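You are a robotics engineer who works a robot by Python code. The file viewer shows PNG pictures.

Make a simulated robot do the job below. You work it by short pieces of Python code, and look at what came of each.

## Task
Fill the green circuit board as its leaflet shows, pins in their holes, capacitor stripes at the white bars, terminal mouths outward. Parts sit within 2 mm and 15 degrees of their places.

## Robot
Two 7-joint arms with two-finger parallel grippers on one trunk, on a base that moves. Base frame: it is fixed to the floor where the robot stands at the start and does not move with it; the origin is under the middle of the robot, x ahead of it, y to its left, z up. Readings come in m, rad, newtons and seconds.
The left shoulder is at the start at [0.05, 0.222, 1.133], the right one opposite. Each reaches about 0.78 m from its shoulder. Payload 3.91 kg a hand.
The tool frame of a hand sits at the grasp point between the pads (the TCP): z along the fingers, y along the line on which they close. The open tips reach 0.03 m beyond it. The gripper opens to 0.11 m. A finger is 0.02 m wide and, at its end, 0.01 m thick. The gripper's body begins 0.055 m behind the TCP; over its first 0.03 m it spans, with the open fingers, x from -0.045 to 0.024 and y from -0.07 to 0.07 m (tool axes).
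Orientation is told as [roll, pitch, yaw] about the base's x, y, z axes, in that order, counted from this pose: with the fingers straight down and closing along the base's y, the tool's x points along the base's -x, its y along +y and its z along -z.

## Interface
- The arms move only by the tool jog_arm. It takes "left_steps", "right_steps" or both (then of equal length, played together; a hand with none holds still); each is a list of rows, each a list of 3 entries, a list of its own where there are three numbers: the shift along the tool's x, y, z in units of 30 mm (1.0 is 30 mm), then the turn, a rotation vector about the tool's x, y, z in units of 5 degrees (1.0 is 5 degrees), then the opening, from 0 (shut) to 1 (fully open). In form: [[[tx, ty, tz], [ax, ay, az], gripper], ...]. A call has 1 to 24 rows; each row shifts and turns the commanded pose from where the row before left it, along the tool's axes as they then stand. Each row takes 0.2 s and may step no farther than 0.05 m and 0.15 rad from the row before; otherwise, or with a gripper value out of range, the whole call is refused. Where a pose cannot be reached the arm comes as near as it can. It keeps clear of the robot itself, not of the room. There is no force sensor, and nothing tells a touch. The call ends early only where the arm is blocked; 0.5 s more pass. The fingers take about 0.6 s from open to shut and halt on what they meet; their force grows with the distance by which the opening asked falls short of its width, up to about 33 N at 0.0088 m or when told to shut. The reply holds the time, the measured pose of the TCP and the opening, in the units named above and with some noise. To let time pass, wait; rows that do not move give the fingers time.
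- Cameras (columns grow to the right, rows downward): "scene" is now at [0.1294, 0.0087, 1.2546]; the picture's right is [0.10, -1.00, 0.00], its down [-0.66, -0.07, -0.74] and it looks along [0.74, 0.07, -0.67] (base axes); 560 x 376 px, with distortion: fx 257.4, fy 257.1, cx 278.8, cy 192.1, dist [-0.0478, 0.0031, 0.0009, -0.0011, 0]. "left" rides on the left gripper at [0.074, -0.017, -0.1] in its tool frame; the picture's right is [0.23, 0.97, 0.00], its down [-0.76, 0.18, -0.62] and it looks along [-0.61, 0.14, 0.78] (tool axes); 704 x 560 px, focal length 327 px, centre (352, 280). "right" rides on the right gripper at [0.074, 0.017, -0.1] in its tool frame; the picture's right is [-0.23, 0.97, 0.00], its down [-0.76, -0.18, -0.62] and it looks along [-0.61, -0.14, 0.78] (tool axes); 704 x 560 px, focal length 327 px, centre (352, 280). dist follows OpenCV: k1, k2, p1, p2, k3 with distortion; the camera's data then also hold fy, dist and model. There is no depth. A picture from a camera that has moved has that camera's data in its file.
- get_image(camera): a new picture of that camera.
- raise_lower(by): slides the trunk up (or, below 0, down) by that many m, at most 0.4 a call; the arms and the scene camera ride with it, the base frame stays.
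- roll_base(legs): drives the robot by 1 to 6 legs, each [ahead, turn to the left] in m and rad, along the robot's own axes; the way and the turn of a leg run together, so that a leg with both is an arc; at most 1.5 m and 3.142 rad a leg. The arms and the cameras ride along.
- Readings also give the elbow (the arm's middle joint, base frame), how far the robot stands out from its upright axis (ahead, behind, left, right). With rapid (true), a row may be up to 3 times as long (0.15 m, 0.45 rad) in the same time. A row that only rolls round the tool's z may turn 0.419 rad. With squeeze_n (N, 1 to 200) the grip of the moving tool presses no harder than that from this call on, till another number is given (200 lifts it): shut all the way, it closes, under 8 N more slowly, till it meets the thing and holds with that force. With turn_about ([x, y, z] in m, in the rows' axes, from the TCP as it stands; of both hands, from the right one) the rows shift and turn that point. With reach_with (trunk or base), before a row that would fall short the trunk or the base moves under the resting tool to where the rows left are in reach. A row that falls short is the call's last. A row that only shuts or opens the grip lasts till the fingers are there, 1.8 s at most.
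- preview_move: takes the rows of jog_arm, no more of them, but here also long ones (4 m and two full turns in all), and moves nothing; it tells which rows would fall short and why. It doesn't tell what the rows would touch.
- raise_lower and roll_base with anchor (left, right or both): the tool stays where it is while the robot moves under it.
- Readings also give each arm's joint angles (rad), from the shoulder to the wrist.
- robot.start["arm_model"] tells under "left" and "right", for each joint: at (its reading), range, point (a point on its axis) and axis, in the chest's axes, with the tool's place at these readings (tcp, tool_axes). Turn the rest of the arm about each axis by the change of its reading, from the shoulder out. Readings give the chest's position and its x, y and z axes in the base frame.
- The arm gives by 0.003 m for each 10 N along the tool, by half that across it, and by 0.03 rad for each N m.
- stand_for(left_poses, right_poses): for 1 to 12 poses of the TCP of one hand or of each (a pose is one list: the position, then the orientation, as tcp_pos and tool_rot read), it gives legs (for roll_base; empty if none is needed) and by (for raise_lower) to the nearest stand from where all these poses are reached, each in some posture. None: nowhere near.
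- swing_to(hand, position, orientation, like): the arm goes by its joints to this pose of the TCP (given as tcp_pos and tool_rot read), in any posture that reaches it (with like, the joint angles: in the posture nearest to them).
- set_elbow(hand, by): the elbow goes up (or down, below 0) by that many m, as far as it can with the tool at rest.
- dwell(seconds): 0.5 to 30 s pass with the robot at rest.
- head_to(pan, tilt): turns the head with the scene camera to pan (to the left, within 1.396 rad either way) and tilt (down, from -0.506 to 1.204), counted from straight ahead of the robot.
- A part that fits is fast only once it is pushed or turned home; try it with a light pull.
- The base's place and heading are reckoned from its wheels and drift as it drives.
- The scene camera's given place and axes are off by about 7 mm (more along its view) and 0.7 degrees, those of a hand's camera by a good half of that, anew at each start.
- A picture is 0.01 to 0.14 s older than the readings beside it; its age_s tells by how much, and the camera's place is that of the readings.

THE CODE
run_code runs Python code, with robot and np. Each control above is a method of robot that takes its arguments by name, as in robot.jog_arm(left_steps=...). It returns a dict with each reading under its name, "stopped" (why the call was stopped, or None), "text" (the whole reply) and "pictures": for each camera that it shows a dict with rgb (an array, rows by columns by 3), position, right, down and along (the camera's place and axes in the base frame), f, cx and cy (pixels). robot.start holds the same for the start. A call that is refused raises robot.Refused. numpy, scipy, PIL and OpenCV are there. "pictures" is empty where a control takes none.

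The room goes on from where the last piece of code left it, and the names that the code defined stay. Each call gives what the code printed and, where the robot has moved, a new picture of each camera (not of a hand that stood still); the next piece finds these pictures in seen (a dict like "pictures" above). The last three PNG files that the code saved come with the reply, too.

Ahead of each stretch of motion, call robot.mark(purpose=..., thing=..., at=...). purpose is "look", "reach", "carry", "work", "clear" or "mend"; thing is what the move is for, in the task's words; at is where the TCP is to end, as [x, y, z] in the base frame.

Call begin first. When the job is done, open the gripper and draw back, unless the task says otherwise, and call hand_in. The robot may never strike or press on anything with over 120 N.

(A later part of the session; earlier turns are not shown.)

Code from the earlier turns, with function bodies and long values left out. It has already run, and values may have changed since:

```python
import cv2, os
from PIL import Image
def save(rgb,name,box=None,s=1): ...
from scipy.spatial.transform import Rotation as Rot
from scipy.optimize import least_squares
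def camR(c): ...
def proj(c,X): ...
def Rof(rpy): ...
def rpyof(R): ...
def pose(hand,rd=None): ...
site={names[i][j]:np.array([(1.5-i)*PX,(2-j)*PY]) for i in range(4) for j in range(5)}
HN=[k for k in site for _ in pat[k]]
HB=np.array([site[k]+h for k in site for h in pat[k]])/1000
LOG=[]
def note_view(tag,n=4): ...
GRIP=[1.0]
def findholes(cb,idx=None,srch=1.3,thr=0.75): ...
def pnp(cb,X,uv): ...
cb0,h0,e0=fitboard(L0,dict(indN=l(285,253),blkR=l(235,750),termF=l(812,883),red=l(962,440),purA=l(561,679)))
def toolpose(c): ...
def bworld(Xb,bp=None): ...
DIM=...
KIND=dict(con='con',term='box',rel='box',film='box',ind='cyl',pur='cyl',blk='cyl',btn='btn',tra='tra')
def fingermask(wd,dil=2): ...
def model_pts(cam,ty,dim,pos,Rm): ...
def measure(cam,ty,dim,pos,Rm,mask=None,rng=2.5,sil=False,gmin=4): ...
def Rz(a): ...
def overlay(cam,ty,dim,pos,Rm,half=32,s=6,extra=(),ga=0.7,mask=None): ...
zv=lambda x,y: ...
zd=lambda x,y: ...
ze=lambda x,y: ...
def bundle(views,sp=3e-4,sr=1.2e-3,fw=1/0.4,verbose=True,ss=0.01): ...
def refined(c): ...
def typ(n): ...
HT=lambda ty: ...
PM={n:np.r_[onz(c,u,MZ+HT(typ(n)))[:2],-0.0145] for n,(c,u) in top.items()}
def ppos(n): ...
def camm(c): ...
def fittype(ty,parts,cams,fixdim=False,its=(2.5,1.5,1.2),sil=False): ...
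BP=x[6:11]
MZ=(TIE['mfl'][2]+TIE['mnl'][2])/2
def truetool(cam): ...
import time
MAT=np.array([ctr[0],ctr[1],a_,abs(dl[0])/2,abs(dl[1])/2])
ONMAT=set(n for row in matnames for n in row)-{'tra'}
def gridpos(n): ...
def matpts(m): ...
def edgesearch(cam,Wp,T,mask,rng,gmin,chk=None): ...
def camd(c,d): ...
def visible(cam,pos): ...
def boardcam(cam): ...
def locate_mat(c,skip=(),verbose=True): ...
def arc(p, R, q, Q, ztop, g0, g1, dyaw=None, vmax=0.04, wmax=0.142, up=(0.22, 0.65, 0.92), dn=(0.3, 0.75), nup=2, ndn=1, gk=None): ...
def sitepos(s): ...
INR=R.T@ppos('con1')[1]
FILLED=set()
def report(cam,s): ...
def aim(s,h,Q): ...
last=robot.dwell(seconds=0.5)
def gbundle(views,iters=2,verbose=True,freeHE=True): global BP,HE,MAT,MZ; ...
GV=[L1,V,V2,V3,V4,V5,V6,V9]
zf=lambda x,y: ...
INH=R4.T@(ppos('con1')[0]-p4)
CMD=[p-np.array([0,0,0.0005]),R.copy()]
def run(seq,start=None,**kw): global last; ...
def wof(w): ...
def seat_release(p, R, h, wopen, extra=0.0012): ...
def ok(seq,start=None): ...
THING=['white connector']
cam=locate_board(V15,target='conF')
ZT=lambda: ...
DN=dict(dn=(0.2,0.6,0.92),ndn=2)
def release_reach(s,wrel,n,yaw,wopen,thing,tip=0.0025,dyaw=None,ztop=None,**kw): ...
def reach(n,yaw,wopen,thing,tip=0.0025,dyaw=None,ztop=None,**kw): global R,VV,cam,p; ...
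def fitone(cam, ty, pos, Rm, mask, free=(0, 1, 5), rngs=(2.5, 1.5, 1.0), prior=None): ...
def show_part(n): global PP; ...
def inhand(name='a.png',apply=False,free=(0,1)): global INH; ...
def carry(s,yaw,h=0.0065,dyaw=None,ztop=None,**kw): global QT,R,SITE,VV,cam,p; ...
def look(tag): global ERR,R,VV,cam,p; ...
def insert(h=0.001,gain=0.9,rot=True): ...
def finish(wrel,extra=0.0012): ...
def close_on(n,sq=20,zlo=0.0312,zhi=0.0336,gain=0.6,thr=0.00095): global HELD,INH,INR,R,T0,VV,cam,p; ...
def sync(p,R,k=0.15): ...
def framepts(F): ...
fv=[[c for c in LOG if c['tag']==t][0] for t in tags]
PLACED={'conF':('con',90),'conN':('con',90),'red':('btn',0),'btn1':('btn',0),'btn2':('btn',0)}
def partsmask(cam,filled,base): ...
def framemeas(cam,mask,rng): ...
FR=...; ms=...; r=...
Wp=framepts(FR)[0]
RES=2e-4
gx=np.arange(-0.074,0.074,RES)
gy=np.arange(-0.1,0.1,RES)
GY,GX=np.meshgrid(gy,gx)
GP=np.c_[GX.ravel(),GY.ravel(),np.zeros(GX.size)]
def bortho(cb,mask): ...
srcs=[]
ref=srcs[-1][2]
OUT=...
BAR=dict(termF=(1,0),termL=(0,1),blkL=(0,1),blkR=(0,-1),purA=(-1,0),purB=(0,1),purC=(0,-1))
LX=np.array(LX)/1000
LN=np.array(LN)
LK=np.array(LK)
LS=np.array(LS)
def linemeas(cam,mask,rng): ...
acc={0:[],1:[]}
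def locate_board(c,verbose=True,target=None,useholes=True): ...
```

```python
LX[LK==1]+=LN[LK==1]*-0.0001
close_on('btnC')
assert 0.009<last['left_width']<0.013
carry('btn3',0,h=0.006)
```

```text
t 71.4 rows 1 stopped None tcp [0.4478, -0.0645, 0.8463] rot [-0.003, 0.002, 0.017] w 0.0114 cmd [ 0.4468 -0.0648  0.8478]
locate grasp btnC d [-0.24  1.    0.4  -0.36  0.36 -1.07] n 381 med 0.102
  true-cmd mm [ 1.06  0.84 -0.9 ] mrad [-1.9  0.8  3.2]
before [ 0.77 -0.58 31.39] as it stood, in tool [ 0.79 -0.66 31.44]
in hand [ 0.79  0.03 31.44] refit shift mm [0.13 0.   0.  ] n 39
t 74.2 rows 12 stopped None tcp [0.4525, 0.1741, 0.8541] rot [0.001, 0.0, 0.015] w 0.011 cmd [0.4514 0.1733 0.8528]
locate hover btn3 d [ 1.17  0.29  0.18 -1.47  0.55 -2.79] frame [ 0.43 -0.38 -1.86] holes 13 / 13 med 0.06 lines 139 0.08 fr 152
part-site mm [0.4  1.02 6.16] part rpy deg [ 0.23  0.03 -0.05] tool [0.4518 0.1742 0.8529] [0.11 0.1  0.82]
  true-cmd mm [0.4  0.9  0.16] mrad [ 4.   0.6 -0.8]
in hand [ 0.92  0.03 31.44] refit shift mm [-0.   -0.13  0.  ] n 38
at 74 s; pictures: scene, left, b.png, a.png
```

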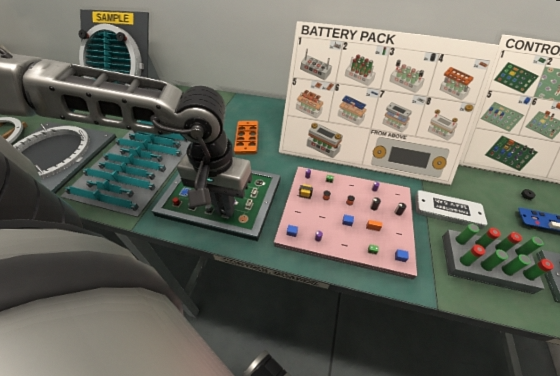

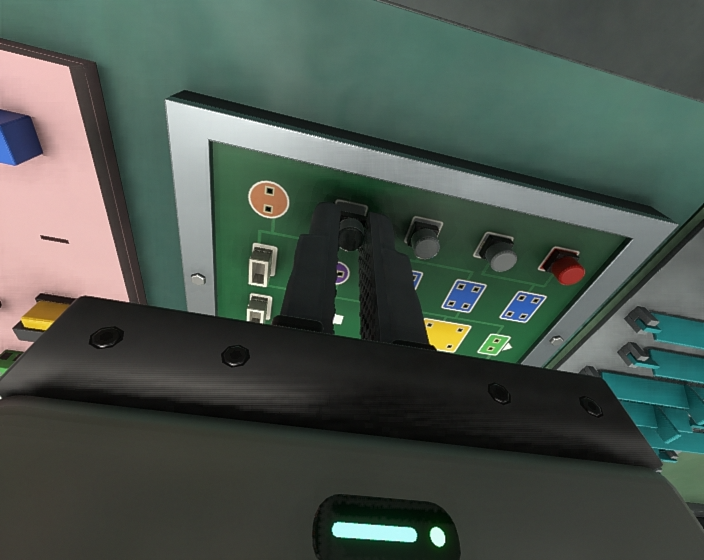

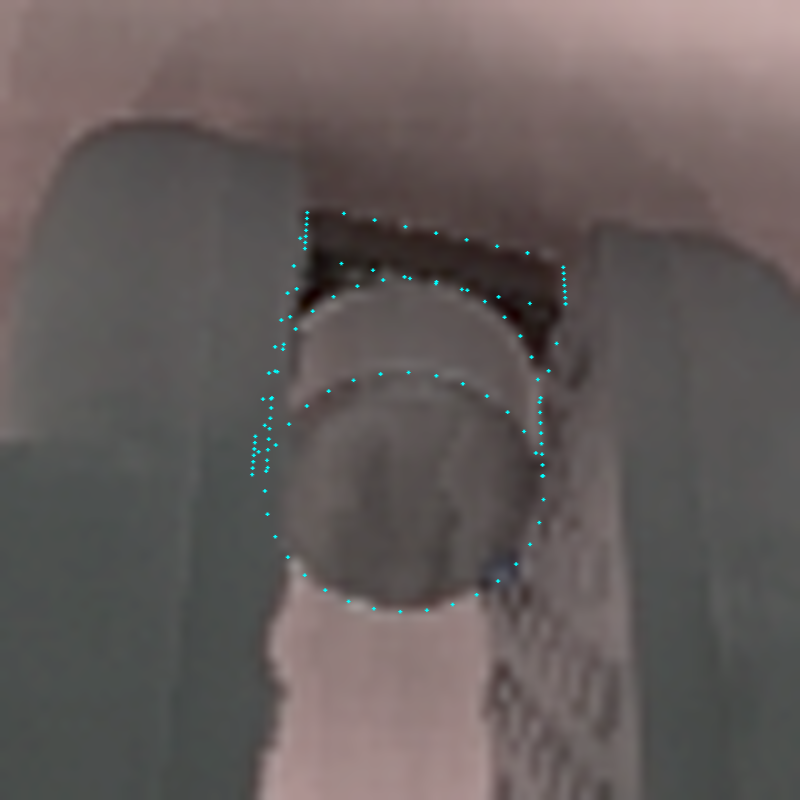

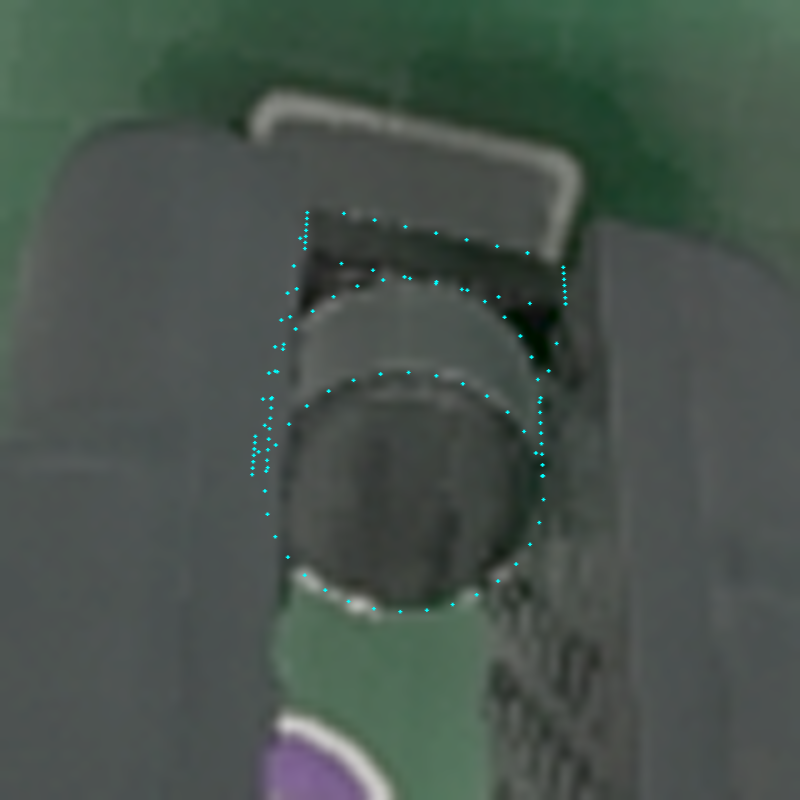

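```python
insert(gain=np.array([0.45,0.45]),rot=False)
finish(0.021); PLACED['btn3']=('btn',0)
reach('term1',90,0.021,'green terminal',tip=0.0028)
```

```text
t 75.1 rows 3 stopped None tcp [0.4525, 0.1738, 0.8489] rot [0.001, 0.0, 0.015] w 0.011 cmd [0.4513 0.173  0.8476]
locate in btn3 d [-0.52  0.06  1.11 -0.23  1.03 -1.14] frame [-0.2  -0.43 -0.75] holes 12 / 12 med 0.078 lines 137 0.07 fr 159
part-site mm [0.2  0.23 1.1 ] part rpy deg [0.19 0.01 0.01] tool [0.4516 0.1734 0.8479] [0.07 0.08 0.88]
in hand [ 0.92  0.03 31.44] refit shift mm [-0.01 -0.1   0.  ] n 37
t 75.6 rows 1 stopped None tcp [0.4516, 0.1749, 0.8463] rot [-0.001, 0.002, 0.015] w 0.011 cmd [0.4513 0.173  0.8453]
locate seat btn3 d [-0.96  0.02 -0.26 -1.79  0.14 -0.06] frame [-0.21 -0.45 -0.73] holes 12 / 12 med 0.066 lines 135 0.07 fr 157
part-site mm [ 0.23  0.24 -0.26] part rpy deg [0.14 0.13 0.  ] tool [0.4517 0.1735 0.8465] [0.02 0.19 0.87]
t 76.4 rows 1 stopped None tcp [0.4542, 0.1744, 0.8461] rot [-0.001, 0.0, 0.015] w 0.0213 cmd [0.4513 0.173  0.8453]
t 80.3 rows 17 stopped None tcp [0.6039, -0.0123, 0.8496] rot [0.001, 0.004, 1.582] w 0.0213 cmd [ 0.6023 -0.0124  0.8483]
locate pre term1 d [ 0.06 -0.66 -0.85  0.97  4.41  0.62] n 397 med 0.171
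  true-cmd mm [ 0.65 -0.42 -0.12] mrad [-0.6  6.1 -1. ]
part refit mm [ 0.21 -0.15] deg 0.5 63 | in tool [-0.3   0.25 32.68] tool rpy [ 0.35  0.03 90.77]
at 80 s; pictures: scene, left, a.png
```

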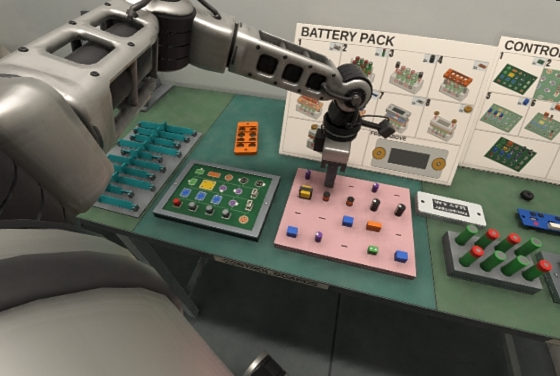

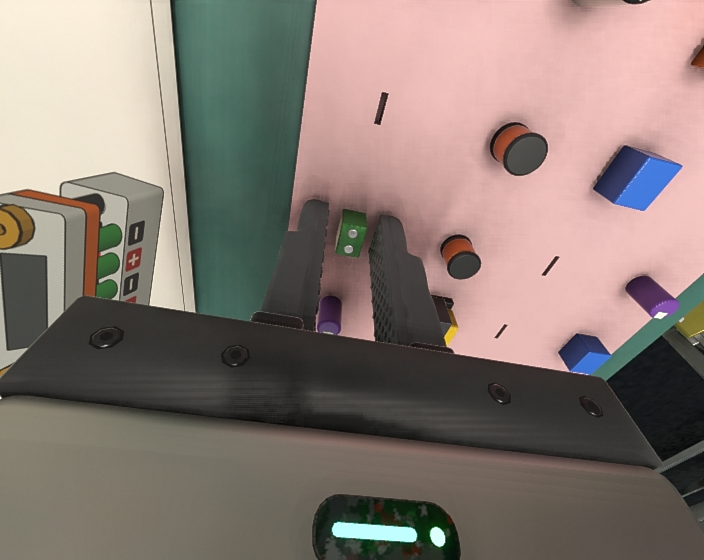

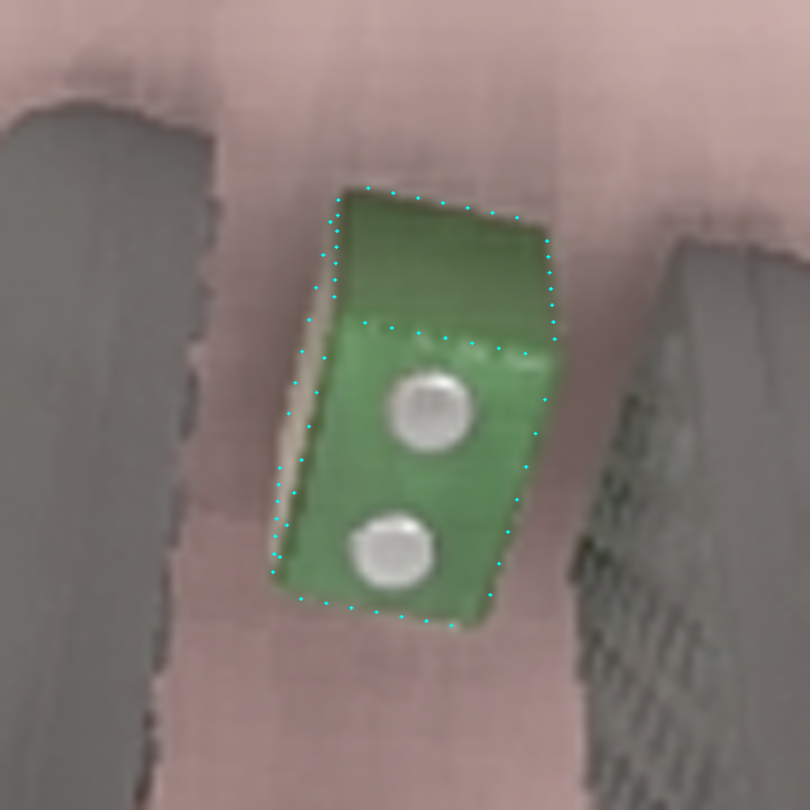

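```python
close_on('term1')
assert 0.008<last['left_width']<0.012
carry('termL',0,h=0.006)
```

```text
t 81.1 rows 1 stopped None tcp [0.6039, -0.0122, 0.8496] rot [0.001, 0.004, 1.582] w 0.0102 cmd [ 0.6024 -0.0125  0.8482]
locate grasp term1 d [ 0.16 -0.73 -1.34 -1.22  7.87 -0.13] n 316 med 0.132
  true-cmd mm [ 0.66 -0.33 -0.59] mrad [-2.7  8.6 -1.5]
before [-0.3   0.25 32.68] as it stood, in tool [-0.34  0.24 32.2 ]
in hand [-0.34  0.03 32.2 ] refit shift mm [0.16 0.   0.  ] n 17
t 84.8 rows 17 stopped None tcp [0.5171, 0.2837, 0.8543] rot [0.009, 0.001, 0.014] w 0.0102 cmd [0.5167 0.2849 0.8535]
locate hover termL d [-0.41  0.28  1.4   1.57  0.56  1.24] frame [-0.33 -0.71  1.05] holes 29 / 29 med 0.057 lines 365 0.11 fr 46
part-site mm [-0.58 -1.45  6.67] part rpy deg [ -0.01   0.19 -89.91] tool [0.5161 0.2834 0.8542] [0.73 0.16 0.96]
  true-cmd mm [-0.55 -1.56  0.67] mrad [3.3 0.2 1.6]
in hand [-0.18  0.03 32.2 ] refit shift mm [ 0.05 -0.03  0.  ] n 17
at 85 s; pictures: scene, left, b.png, a.png
```

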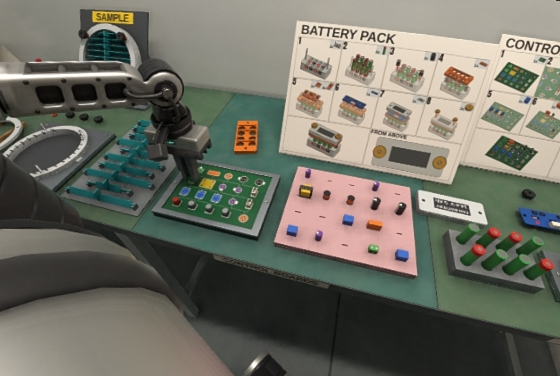

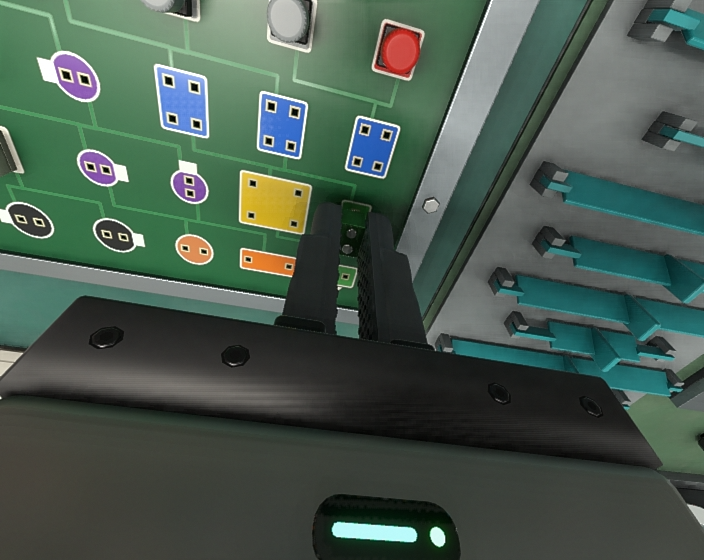

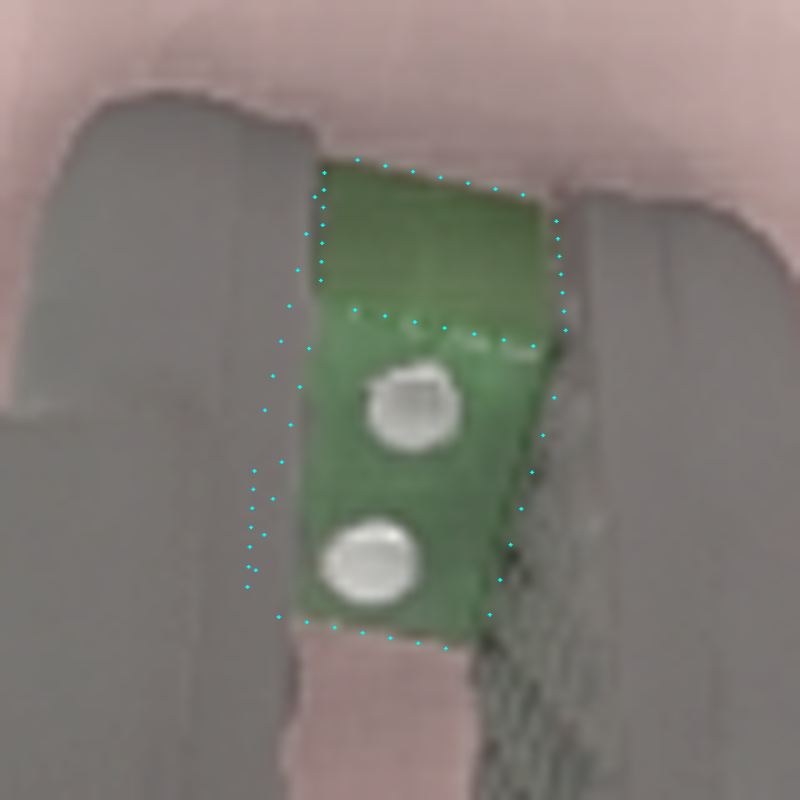

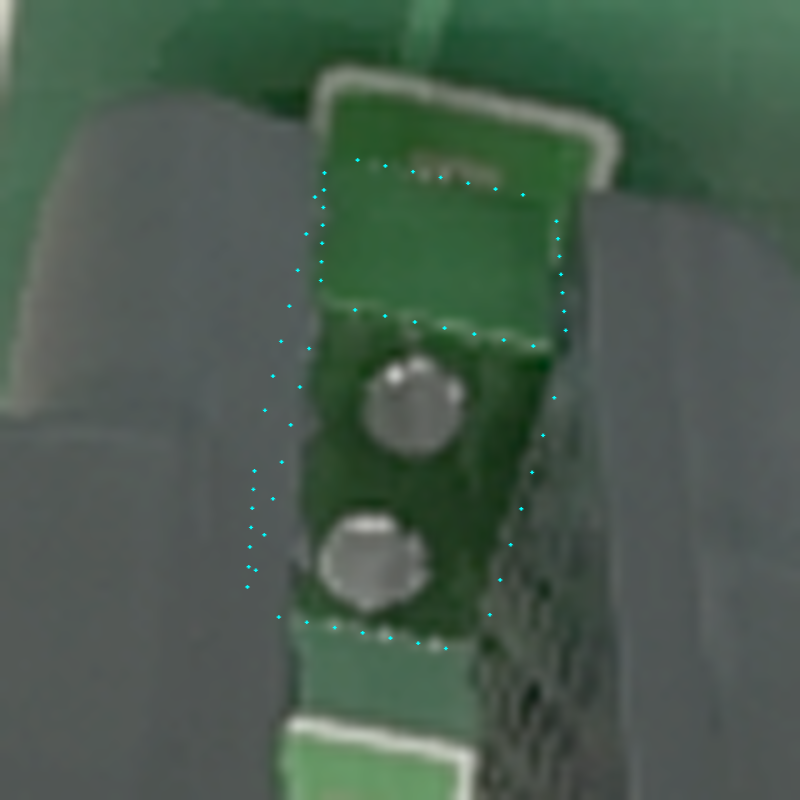

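```python
INH[1]=-0.0003
p,R=report(cam,SITE)
insert(gain=np.array([0.45,0.55]),rot=False)
```

```text
part-site mm [-0.58 -1.78  6.67] part rpy deg [ -0.01   0.19 -89.91] tool [0.5161 0.2834 0.8542] [0.73 0.16 0.96]
t 85.7 rows 3 stopped None tcp [0.5174, 0.2853, 0.8497] rot [0.009, -0.001, 0.015] w 0.0102 cmd [0.5169 0.2857 0.848 ]
locate in termL d [-0.71 -0.36 -0.35 -0.4   2.37  0.91] frame [-0.41 -0.74  1.49] holes 28 / 28 med 0.053 lines 348 0.12 fr 30
part-site mm [ 0.21 -0.15  0.99] part rpy deg [  0.08   0.14 -89.87] tool [0.5169 0.285  0.8485] [0.69 0.08 1.  ]
in hand [-0.18 -0.3  32.2 ] refit shift mm [ 0.41 -0.07  0.  ] n 19
at 86 s; pictures: scene, left, a.png
```

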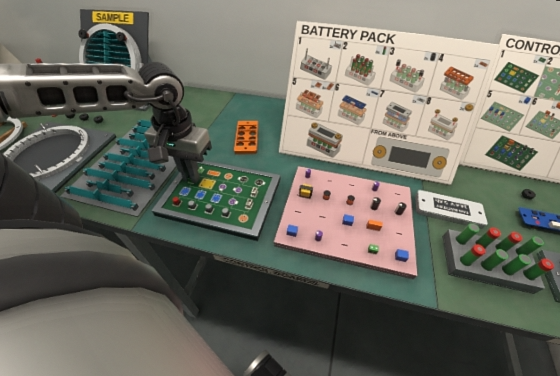

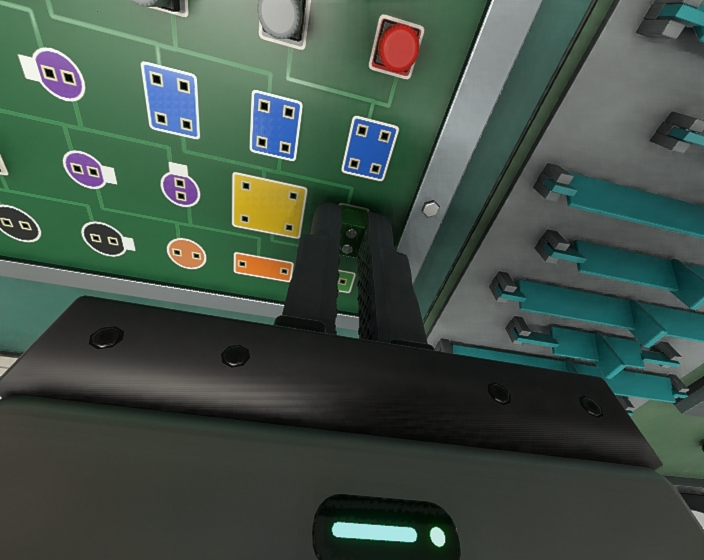

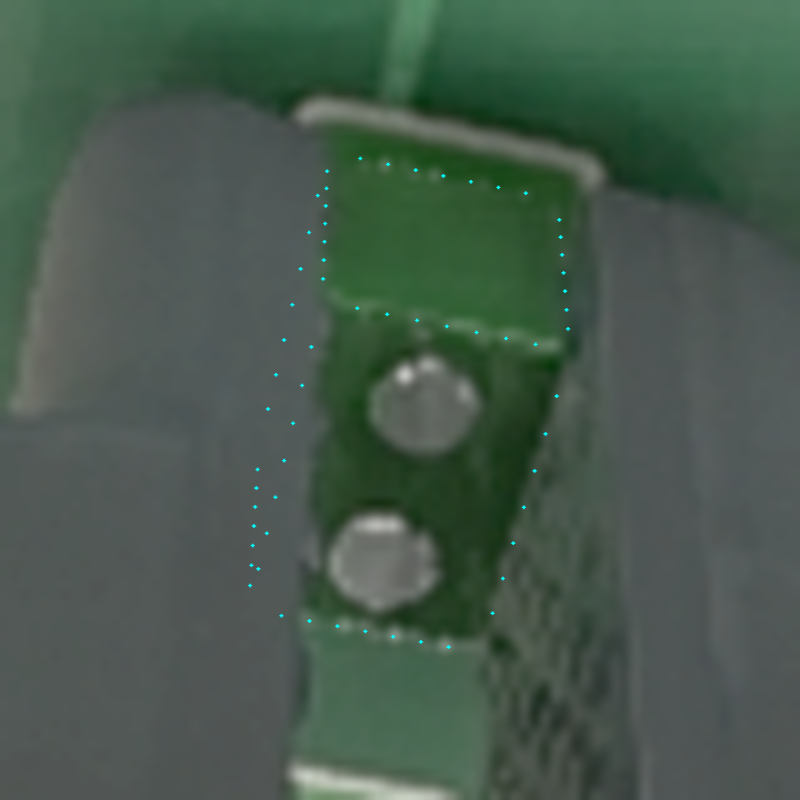

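```python
finish(0.021); PLACED['termL']=('term',90)
def reach(n,yaw,wopen,thing,tip=0.0025,dyaw=None,ztop=None,**kw):
    global cam,p,R,VV
    cp,cR=CMD; q=np.r_[PM[n][:2],MZ+0.03+tip]; Q=Rof([0,0,MAT[2]+np.radians(yaw)])
    seq=arc(cp,cR,q,Q,ztop or ZT(),GRIP[0],wof(wopen),dyaw=dyaw,gk=3,**DN,**kw); THING[0]=thing
    ok(seq)
    robot.mark(purpose='reach',thing=thing,at=q.tolist())
    run(seq,**({'rapid':True} if kw else {})); VV=note_view('pre '+n); cam=locate_mat(VV); p,R=truetool(cam); sync(p,R); GV.append(VV)
    show_part(n)
dy=(MAT[2]+np.pi-rpyof(CMD[1])[2])
reach('term2',180,0.026,'green terminal',tip=0.0028,dyaw=dy,wmax=0.22)
print(last['left_joint angles'])
```

```text
t 86.1 rows 1 stopped None tcp [0.5174, 0.2853, 0.8497] rot [0.009, -0.001, 0.015] w 0.0102 cmd [0.5169 0.2857 0.8458]
locate seat termL d [-0.65 -0.31 -0.41 -0.46  2.68  0.9 ] frame [-0.42 -0.68  1.6 ] holes 28 / 28 med 0.055 lines 348 0.12 fr 32
part-site mm [ 0.21 -0.16  0.96] part rpy deg [  0.08   0.15 -89.87] tool [0.5169 0.285  0.8485] [0.7  0.07 1.  ]
Traceback (most recent call last):
  File "code64", line 2, in <module>
    finish(0.021); PLACED['termL']=('term',90)
    ~~~~~~^^^^^^^
  File "code50", line 7, in finish
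    run([(q,cR,0)]); look('seat'); assert ERR[2]<0.0006,'not seated'
                                          ^^^^^^^^^^^^^
AssertionError: not seated
at 86 s; pictures: scene
```

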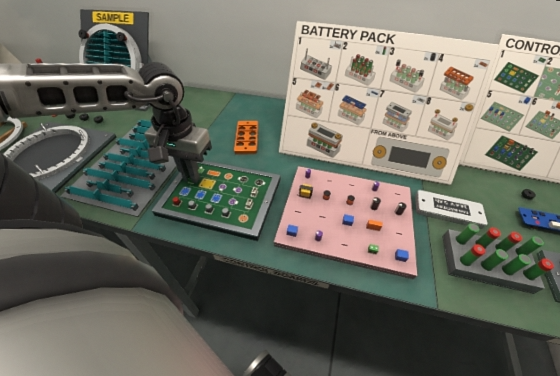

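```python
FILLED.add(SITE); PLACED['termL']=('term',90)
robot.mark(purpose='clear',thing=THING[0],at=aim(SITE,0,QT).tolist())
cp,cR=CMD; run([(cp+[0,0,0.002],cR,wof(0.021))])
def checkpart(s,c=None,cm=None,free=(0,1,5),name=None,half=36,sc=10):
    c=c or VV; cm=cm or cam; ty,a=PLACED[s]
    mk=partsmask(cm,[k for k in c['filled'] if k!=s and np.linalg.norm(sitepos(k)-cm['position'])<np.linalg.norm(sitepos(s)-cm['position'])],fingermask(c['rd']['left_width'],1))
    fr=tuple(f for f in free if not(KIND[ty]=='cyl' and f==5))
    (pos,Rm),x,k=fitone(cm,ty,sitepos(s),Rz(BP[3]+np.radians(a)),mk,free=fr,prior=[1e-3,1e-3,2e-3,0.05,0.05,0.1])
    print('  ',s,'offset mm',(x[:3]*1000).round(2),'deg',np.degrees(x[3:]).round(1),'n',k)
    im=overlay(cm,ty,DIM[ty],pos,Rm,half=half,s=sc,ga=0.6)
    if name: Image.fromarray(im).save(name)
    return im
look('open'); checkpart('termL',name='a.png'); checkpart('termL',free=(0,1,2,5)); checkpart('red'); checkpart('btn1');
```

```text
t 86.9 rows 1 stopped None tcp [0.5176, 0.2852, 0.8492] rot [0.009, -0.001, 0.015] w 0.0209 cmd [0.5169 0.2857 0.8478]
locate open termL d [-0.69 -0.37 -0.32 -0.1   2.19  1.03] frame [-0.4  -0.65  0.74] holes 29 / 29 med 0.055 lines 350 0.12 fr 31
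part-site mm [ 0.46 -0.22  0.54] part rpy deg [  0.1    0.18 -89.88] tool [0.5171 0.2849 0.8481] [0.73 0.06 0.98]
   termL offset mm [ 0.35 -0.31  0.  ] deg [0.  0.  0.6] n 56
   termL offset mm [-3.97 -1.01  6.45] deg [0.  0.  0.8] n 53
   red offset mm [-0.26 -0.08  0.  ] deg [0.  0.  2.1] n 78
   btn1 offset mm [-0.58  0.26  0.  ] deg [ 0.   0.  -0.3] n 53
at 87 s; pictures: scene, left, a.png
```

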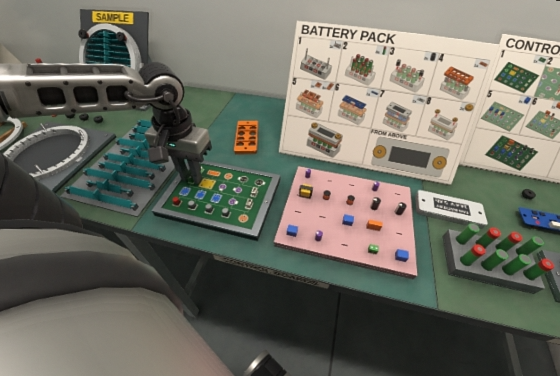

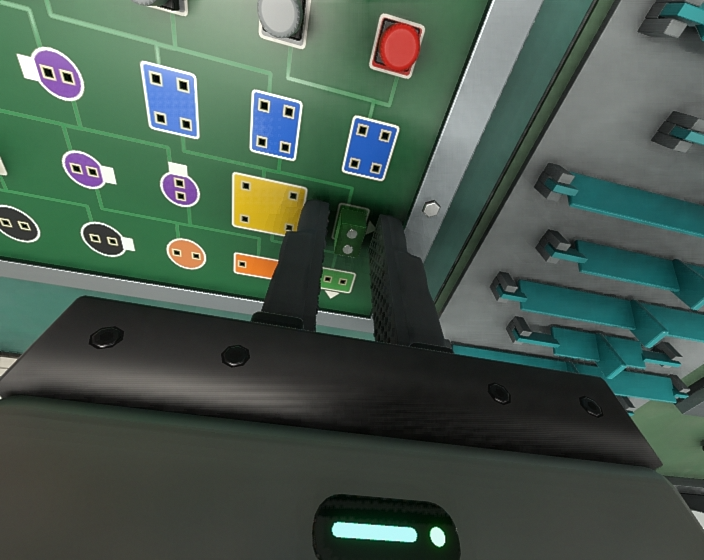

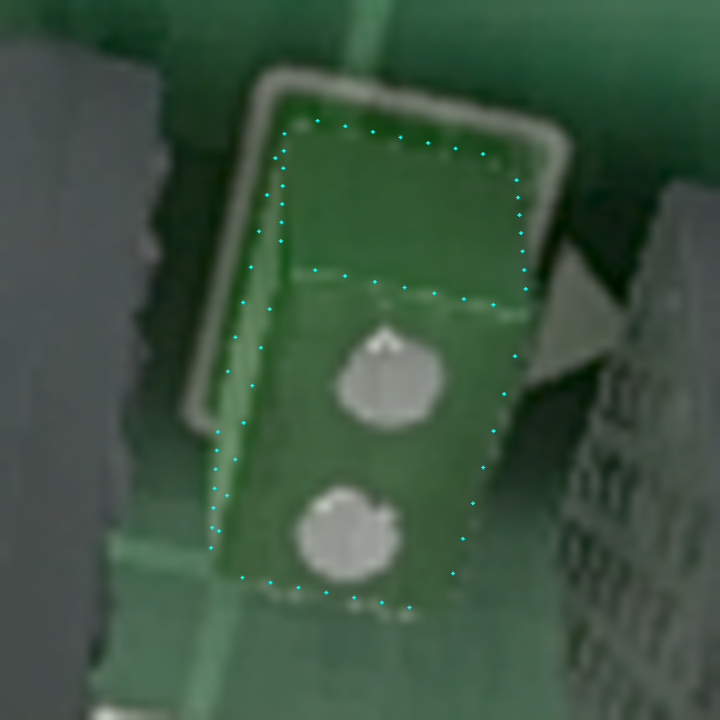

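```python
def reach(n,yaw,wopen,thing,tip=0.0025,dyaw=None,ztop=None,**kw):
    global cam,p,R,VV
    cp,cR=CMD; q=np.r_[PM[n][:2],MZ+0.03+tip]; Q=Rof([0,0,MAT[2]+np.radians(yaw)])
    seq=arc(cp,cR,q,Q,ztop or ZT(),GRIP[0],wof(wopen),dyaw=dyaw,gk=3,**DN,**kw); THING[0]=thing
    ok(seq)
    robot.mark(purpose='reach',thing=thing,at=q.tolist())
    run(seq,**({'rapid':True} if kw else {})); VV=note_view('pre '+n); cam=locate_mat(VV); p,R=truetool(cam); sync(p,R); GV.append(VV)
    show_part(n)
t0=time.time(); gbundle(GV,iters=1); print(time.time()-t0)
dy=(MAT[2]+np.pi-rpyof(CMD[1])[2])
reach('term2',180,0.026,'green terminal',tip=0.0028,dyaw=dy,wmax=0.22)
print(last['left_joint angles'])
```

```text
HE [-1.65  1.44  1.63 -1.28 -6.48 -2.19] [0.16 0.11 0.29 0.33 0.35 1.02] fg [ 0.9712 -0.4464] 
BP [0.5007 0.2111 0.8154 0.017  1.    ] MZ 0.81548 MAT [ 0.5252 -0.0635  0.0163  0.1061  0.1281]
{'blk': [7.8, 24.11], 'btn': [5.78, 4.86, 5.92, 12.85], 'con': [4.41, 7.89, 10.82], 'film': [4.7, 12.71, 17.14], 'ind': [7.44, 15.07], 'pur': [6.14, 18.96], 'rel': [7.23, 9.24, 14.49], 'term': [5.28, 7.79, 13.39]}
{'blk1': [0.2, -0.1, np.float64(-0.0)], 'blk2': [0.2, -0.2, np.float64(-0.0)], 'btnA': [0.2, 0.0, np.float64(0.5)], 'btnB': [-0.1, -0.1, np.float64(-0.3)], 'btnC': [-0.2, -0.2, np.float64(-0.9)], 'btnR': [0.1, -0.1, np.float64(2.1)], 'con1': [0.0, -0.1, np.float64(0.5)], 'con2': [0.1, -0.1, np.float64(1.2)], 'film': [0.1, -0.0, np.float64(0.8)], 'ind1': [0.2, 0.2, np.float64(-0.0)], 'ind2': [0.2, 0.1, np.float64(0.0)], 'pur1': [0.3, 0.3, np.float64(0.0)], 'pur2': [0.2, -0.2, np.float64(-0.0)], 'pur3': [-0.2, 0.1, np.float64(0.0)], 'relA': [-0.1, -0.0, np.float64(0.1)], 'relB': [-0.1, 0.1, np.float64(-0.4)], 'relC': [0.0, -0.1, np.float64(0.3)], 'term1': [0.2, 0.0, np.float64(0.2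)], 'term2': [-0.0, -0.0, np.float64(-0.3)]}
6.035311698913574
t 91.3 rows 20 stopped None tcp [0.4507, -0.1145, 0.8501] rot [0.0, 0.002, -3.122] w 0.0264 cmd [ 0.448  -0.1148  0.8483]
locate pre term2 d [ 1.25  1.65  1.17  1.45 -0.23 -1.2 ] n 340 med 0.115
  true-cmd mm [1.55 0.19 0.73] mrad [-1.2 -1.4  2.2]
part refit mm [-0.05  0.01] deg 0.3 62 | in tool [-1.64  0.11 33.53] tool rpy [   0.07    0.08 -178.94]
[1.606, 0.469, -1.923, 1.838, -1.634, 1.237, 1.836]
at 91 s; pictures: scene, left, a.png
```

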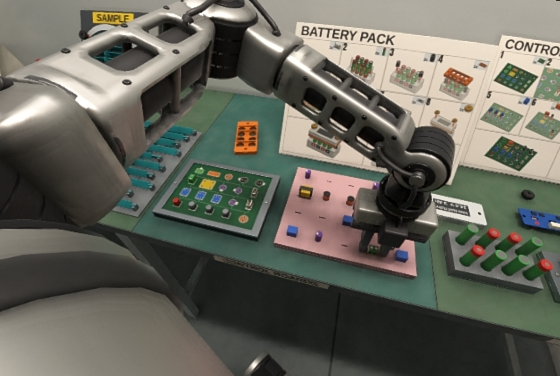

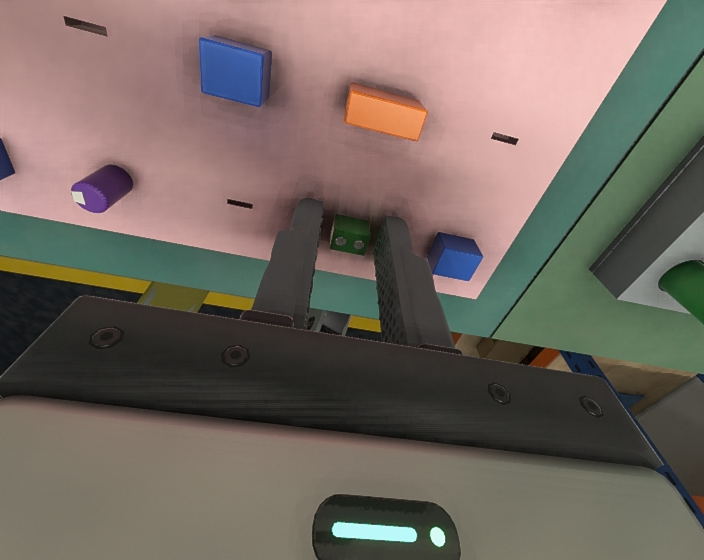

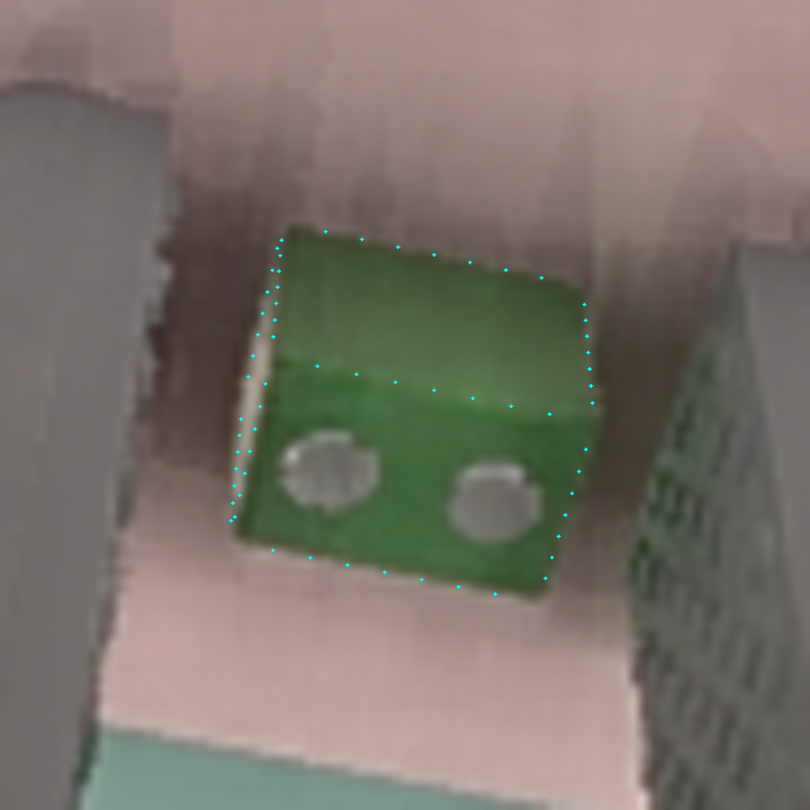

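```python
BOFF=np.array([0.0004,0.0006,0])
def locate_mat(c,skip=(),verbose=True):
    c['tp']=toolpose(c); c['mask']=fingermask(c['rd']['left_width']); c.setdefault('onmat',sorted(ONMAT-set(skip)))
    p2,R2=pose('left',c['rd']); d0=0.5*np.r_[p2-c['tp'][0],Rot.from_matrix(R2@c['tp'][1].T).as_rotvec()]; d=d0.copy()
    for rng in(6,4,2.5,1.5,1.2):
        cam=camd(c,d); Wl=[];U=[];N=[];G_=[]
        for n in c['onmat']:
            pos,Rm=ppos(n)
            if not visible(cam,pos): continue
            ty=typ(n); m=measure(cam,ty,DIM[ty],pos,Rm,mask=c['mask'],rng=rng,sil=rng>3)
            if len(m[0])>5: Wl.append(model_pts(cam,ty,DIM[ty],pos,Rm)[-1][m[0]]);U.append(m[1]);N.append(m[2]);G_.append(m[3]*0.35)
        Wp,T=matpts(MAT); m=edgesearch(cam,Wp,T,c['mask'],rng,25); Wl.append(Wp[m[0]]);U.append(m[1]);N.append(m[2]);G_.append(m[3]*0.7)
        Wl,U,N,G_=np.vstack(Wl),np.vstack(U),np.vstack(N),np.concatenate(G_)
        r=least_squares(lambda d:np.r_[((proj(camd(c,d),Wl)-U)*N).sum(1)*G_/0.3,(d-d0)/np.r_[[6e-4]*3,[1e-3]*3]],d,x_scale=1e-3,loss='soft_l1',f_scale=1.5); d=r.x
    c['d']=d
    if verbose: print('locate',c['tag'],'d',(d*1000).round(2),'prior',(d0*1000).round(1),'n',len(U))
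    return camd(c,d)
def carry(s,yaw,h=0.006,dyaw=None,ztop=None,**kw):
    global cam,p,R,VV,SITE,QT
    SITE=s; cp,cR=CMD
    Qn=Rof([0,0,BP[3]+np.radians(yaw)]); a=Rot.from_matrix(Rz(-BP[3])@Qn@INR).as_euler('xyz')[2]; a0=np.round(a/(np.pi/2))*np.pi/2
    QT=Rz(BP[3]+a0)@INR.T; q=aim(s,h,QT)+BOFF
    dy=(rpyof(QT)[2]-rpyof(cR)[2]+np.pi)%(2*np.pi)-np.pi
    if dyaw is not None: dy=dy+2*np.pi*np.round((dyaw-dy)/(2*np.pi))
    seq=arc(cp,cR,q,QT,ztop or (MZ+INH[2]+0.035),0,0,dyaw=dy,**DN,**kw); ok(seq)
    robot.mark(purpose='carry',thing=THING[0],at=aim(s,0,QT).tolist())
    run(seq,**({'rapid':True} if kw else {})); look('hover'); sync(p+BOFF,R); inhand()
close_on('term2')
assert 0.013<last['left_width']<0.018
carry('termF',0,dyaw=-np.pi,wmax=0.22)
```

```text
t 92.3 rows 1 stopped None tcp [0.4506, -0.1146, 0.8501] rot [0.0, 0.002, -3.122] w 0.0151 cmd [ 0.4482 -0.1148  0.8484]
locate grasp term2 d [ 1.19  1.62  1.17  1.56 -0.58 -1.37] prior [ 1.2  0.9  1.1  1.5 -0.4  0.1] n 294
  true-cmd mm [1.16 0.03 0.63] mrad [-1.2 -1.6  1.3]
before [-1.64  0.11 33.53] as it stood, in tool [-1.5  -0.02 33.53]
in hand [-1.5   0.03 33.53] refit shift mm [-0.11  0.    0.  ] n 22
t 96.7 rows 20 stopped None tcp [0.5507, 0.2872, 0.8572] rot [0.003, 0.002, 0.017] w 0.0151 cmd [0.5493 0.2864 0.8549]
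locate hover termF d [0.2  0.63 0.07 0.19 1.48 0.39] frame [-0.41 -0.01  1.17] holes 21 / 21 med 0.053 lines 251 0.14 fr 44
part-site mm [1.55 1.93 6.92] part rpy deg [  -0.24    0.   -179.91] tool [0.5504 0.2876 0.8558] [0.32 0.1  1.06]
  true-cmd mm [1.52 1.82 0.92] mrad [4.2 0.  1.6]
in hand [-1.6   0.03 33.53] refit shift mm [ 0.2 -0.   0. ] n 16
at 97 s; pictures: scene, left, b.png, a.png
```

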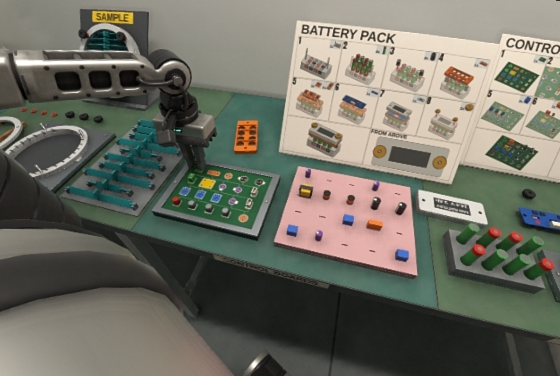

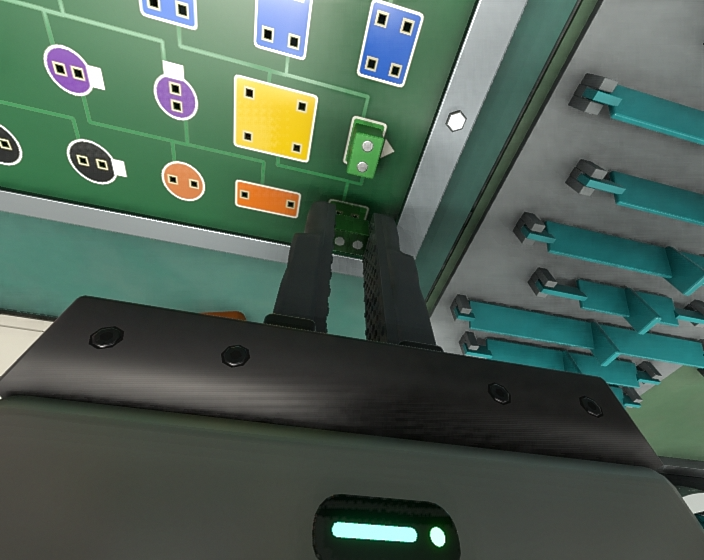

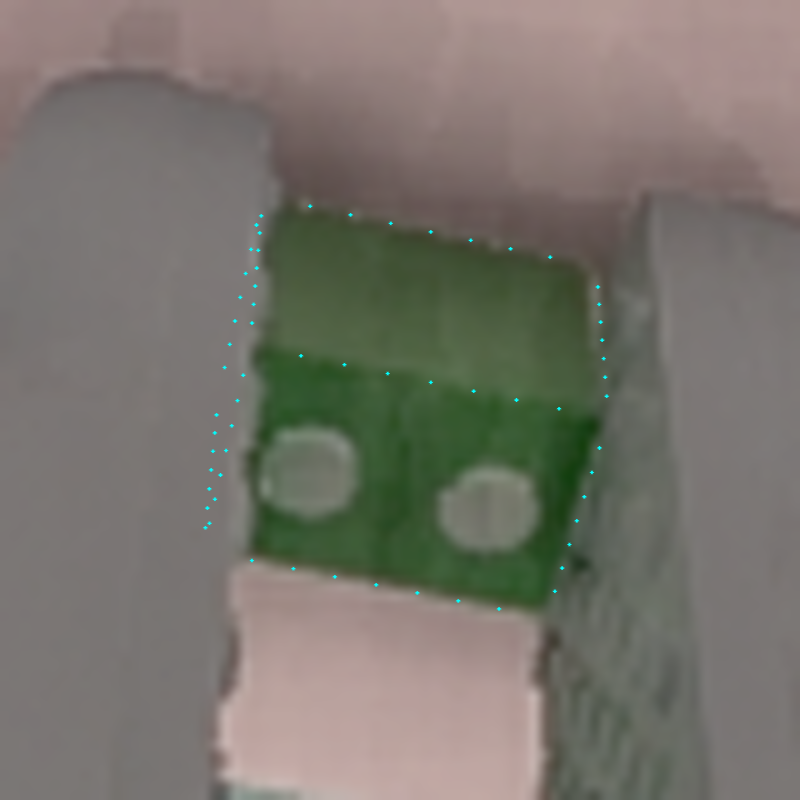

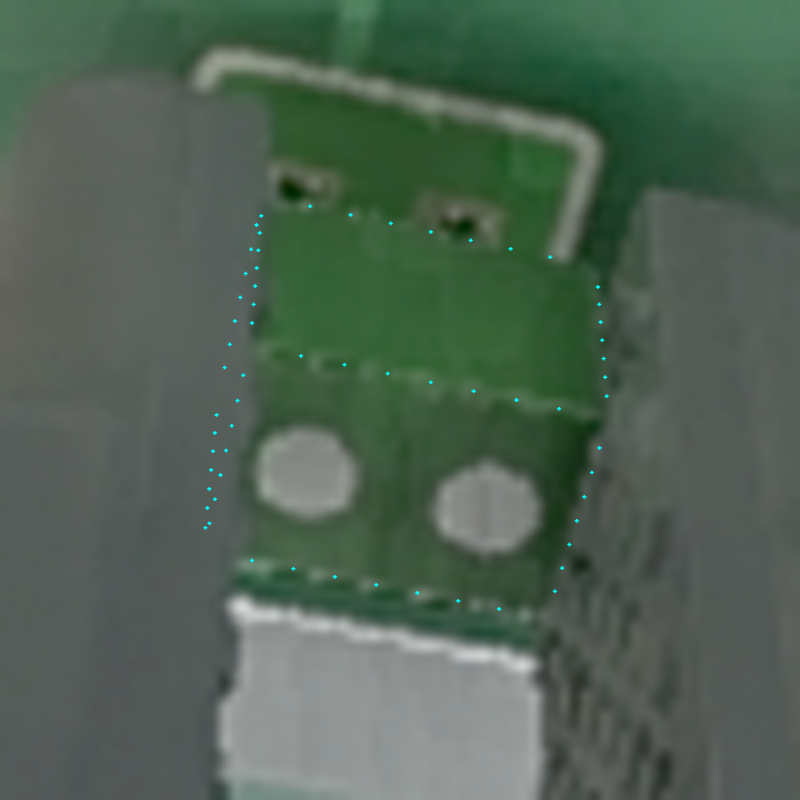

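```python
BOFF=np.array([0.0003,0.0002,0])
def nudge(h=0.005,gain=0.65):
    cp,cR=CMD; run([(cp+np.r_[-gain*ERR[:2],h-ERR[2]],cR,0)]); look('low')
nudge(gain=np.array([0.7,0.65])); checkpart('termL',name='a.png');
```

```text
t 97.2 rows 1 stopped None tcp [0.5484, 0.286, 0.854] rot [0.004, 0.002, 0.017] w 0.0151 cmd [0.5485 0.2854 0.8531]
locate low termF d [-0.77 -0.9   0.37  0.49  2.    0.9 ] frame [-0.39 -0.76  1.37] holes 22 / 22 med 0.06 lines 263 0.14 fr 45
part-site mm [-0.26  0.21  4.86] part rpy deg [  -0.23    0.01 -179.94] tool [0.5486 0.2859 0.8538] [0.31 0.09 1.03]
   termL offset mm [ 0.61 -0.07  0.  ] deg [0.  0.  0.3] n 56
at 97 s; pictures: scene, a.png
```

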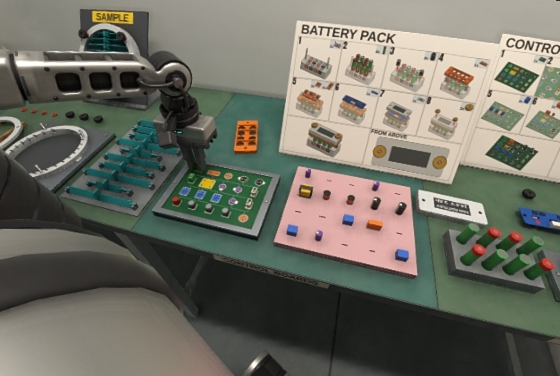

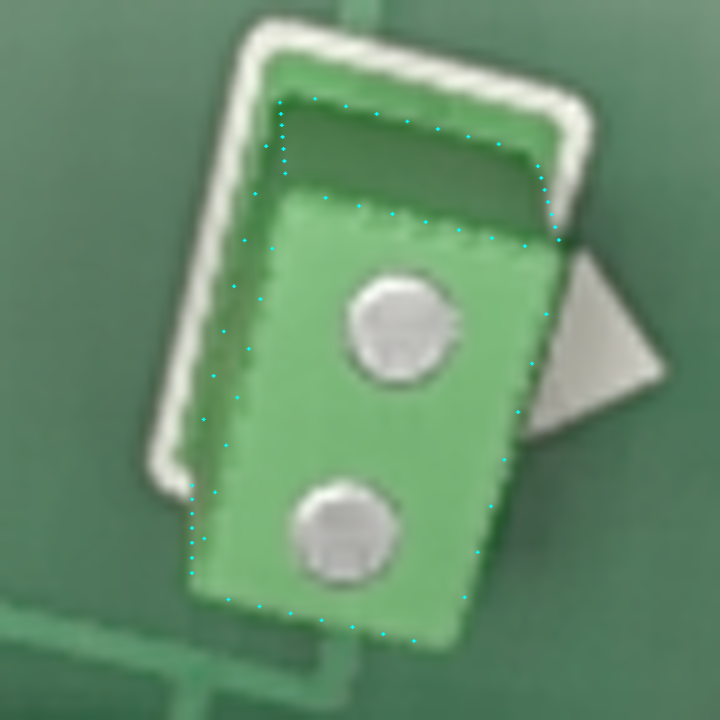

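```python
BOFF=np.array([0.0003,0.0004,0])
insert(gain=0.5,rot=False)
finish(0.025); PLACED['termF']=('term',180)
reach('relB',90,0.025,'blue relay',tip=0.003)
```

```text
t 98.1 rows 3 stopped None tcp [0.5498, 0.2852, 0.8498] rot [0.003, 0.002, 0.017] w 0.0151 cmd [0.5486 0.2853 0.8493]
locate in termF d [-0.98 -0.25 -0.06  0.62  1.69  1.44] frame [-0.35 -0.7   1.52] holes 22 / 22 med 0.054 lines 259 0.12 fr 59
part-site mm [-0.06 -0.33  1.28] part rpy deg [  -0.24   -0.01 -179.9 ] tool [0.5489 0.2853 0.8502] [0.32 0.11 1.07]
in hand [-1.6   0.03 33.53] refit shift mm [ 0.35 -0.05  0.  ] n 18
t 98.6 rows 1 stopped None tcp [0.549, 0.2855, 0.85] rot [0.003, 0.001, 0.017] w 0.0151 cmd [0.5486 0.2854 0.8468]
locate seat termF d [-1.17 -0.41 -0.13 -0.43  2.22  1.57] frame [-0.33 -0.69  1.46] holes 22 / 22 med 0.055 lines 258 0.13 fr 57
part-site mm [-0.02 -0.25 -0.04] part rpy deg [  -0.2     0.07 -179.89] tool [0.5489 0.2854 0.8489] [0.29 0.03 1.09]
t 99.2 rows 1 stopped None tcp [0.5485, 0.2853, 0.8485] rot [0.003, 0.001, 0.017] w 0.025 cmd [0.5486 0.2854 0.8468]
t 103.0 rows 17 stopped None tcp [0.445, 0.0352, 0.8487] rot [-0.007, 0.001, 1.585] w 0.025 cmd [0.4455 0.0353 0.8485]
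locate pre relB d [ 1.26  0.92  0.27  1.37 -1.19 -0.43] prior [ 0.5  0.4  0.2 -0.6 -0.6 -0. ] n 202
  true-cmd mm [-0.17 -0.03  0.19] mrad [ 1.8 -7.  -2.5]
part refit mm [ 0.07 -0.03] deg 1.1 62 | in tool [ 0.06 -0.01 33.19] tool rpy [-0.4  -0.09 90.79]
at 103 s; pictures: scene, left, a.png
```

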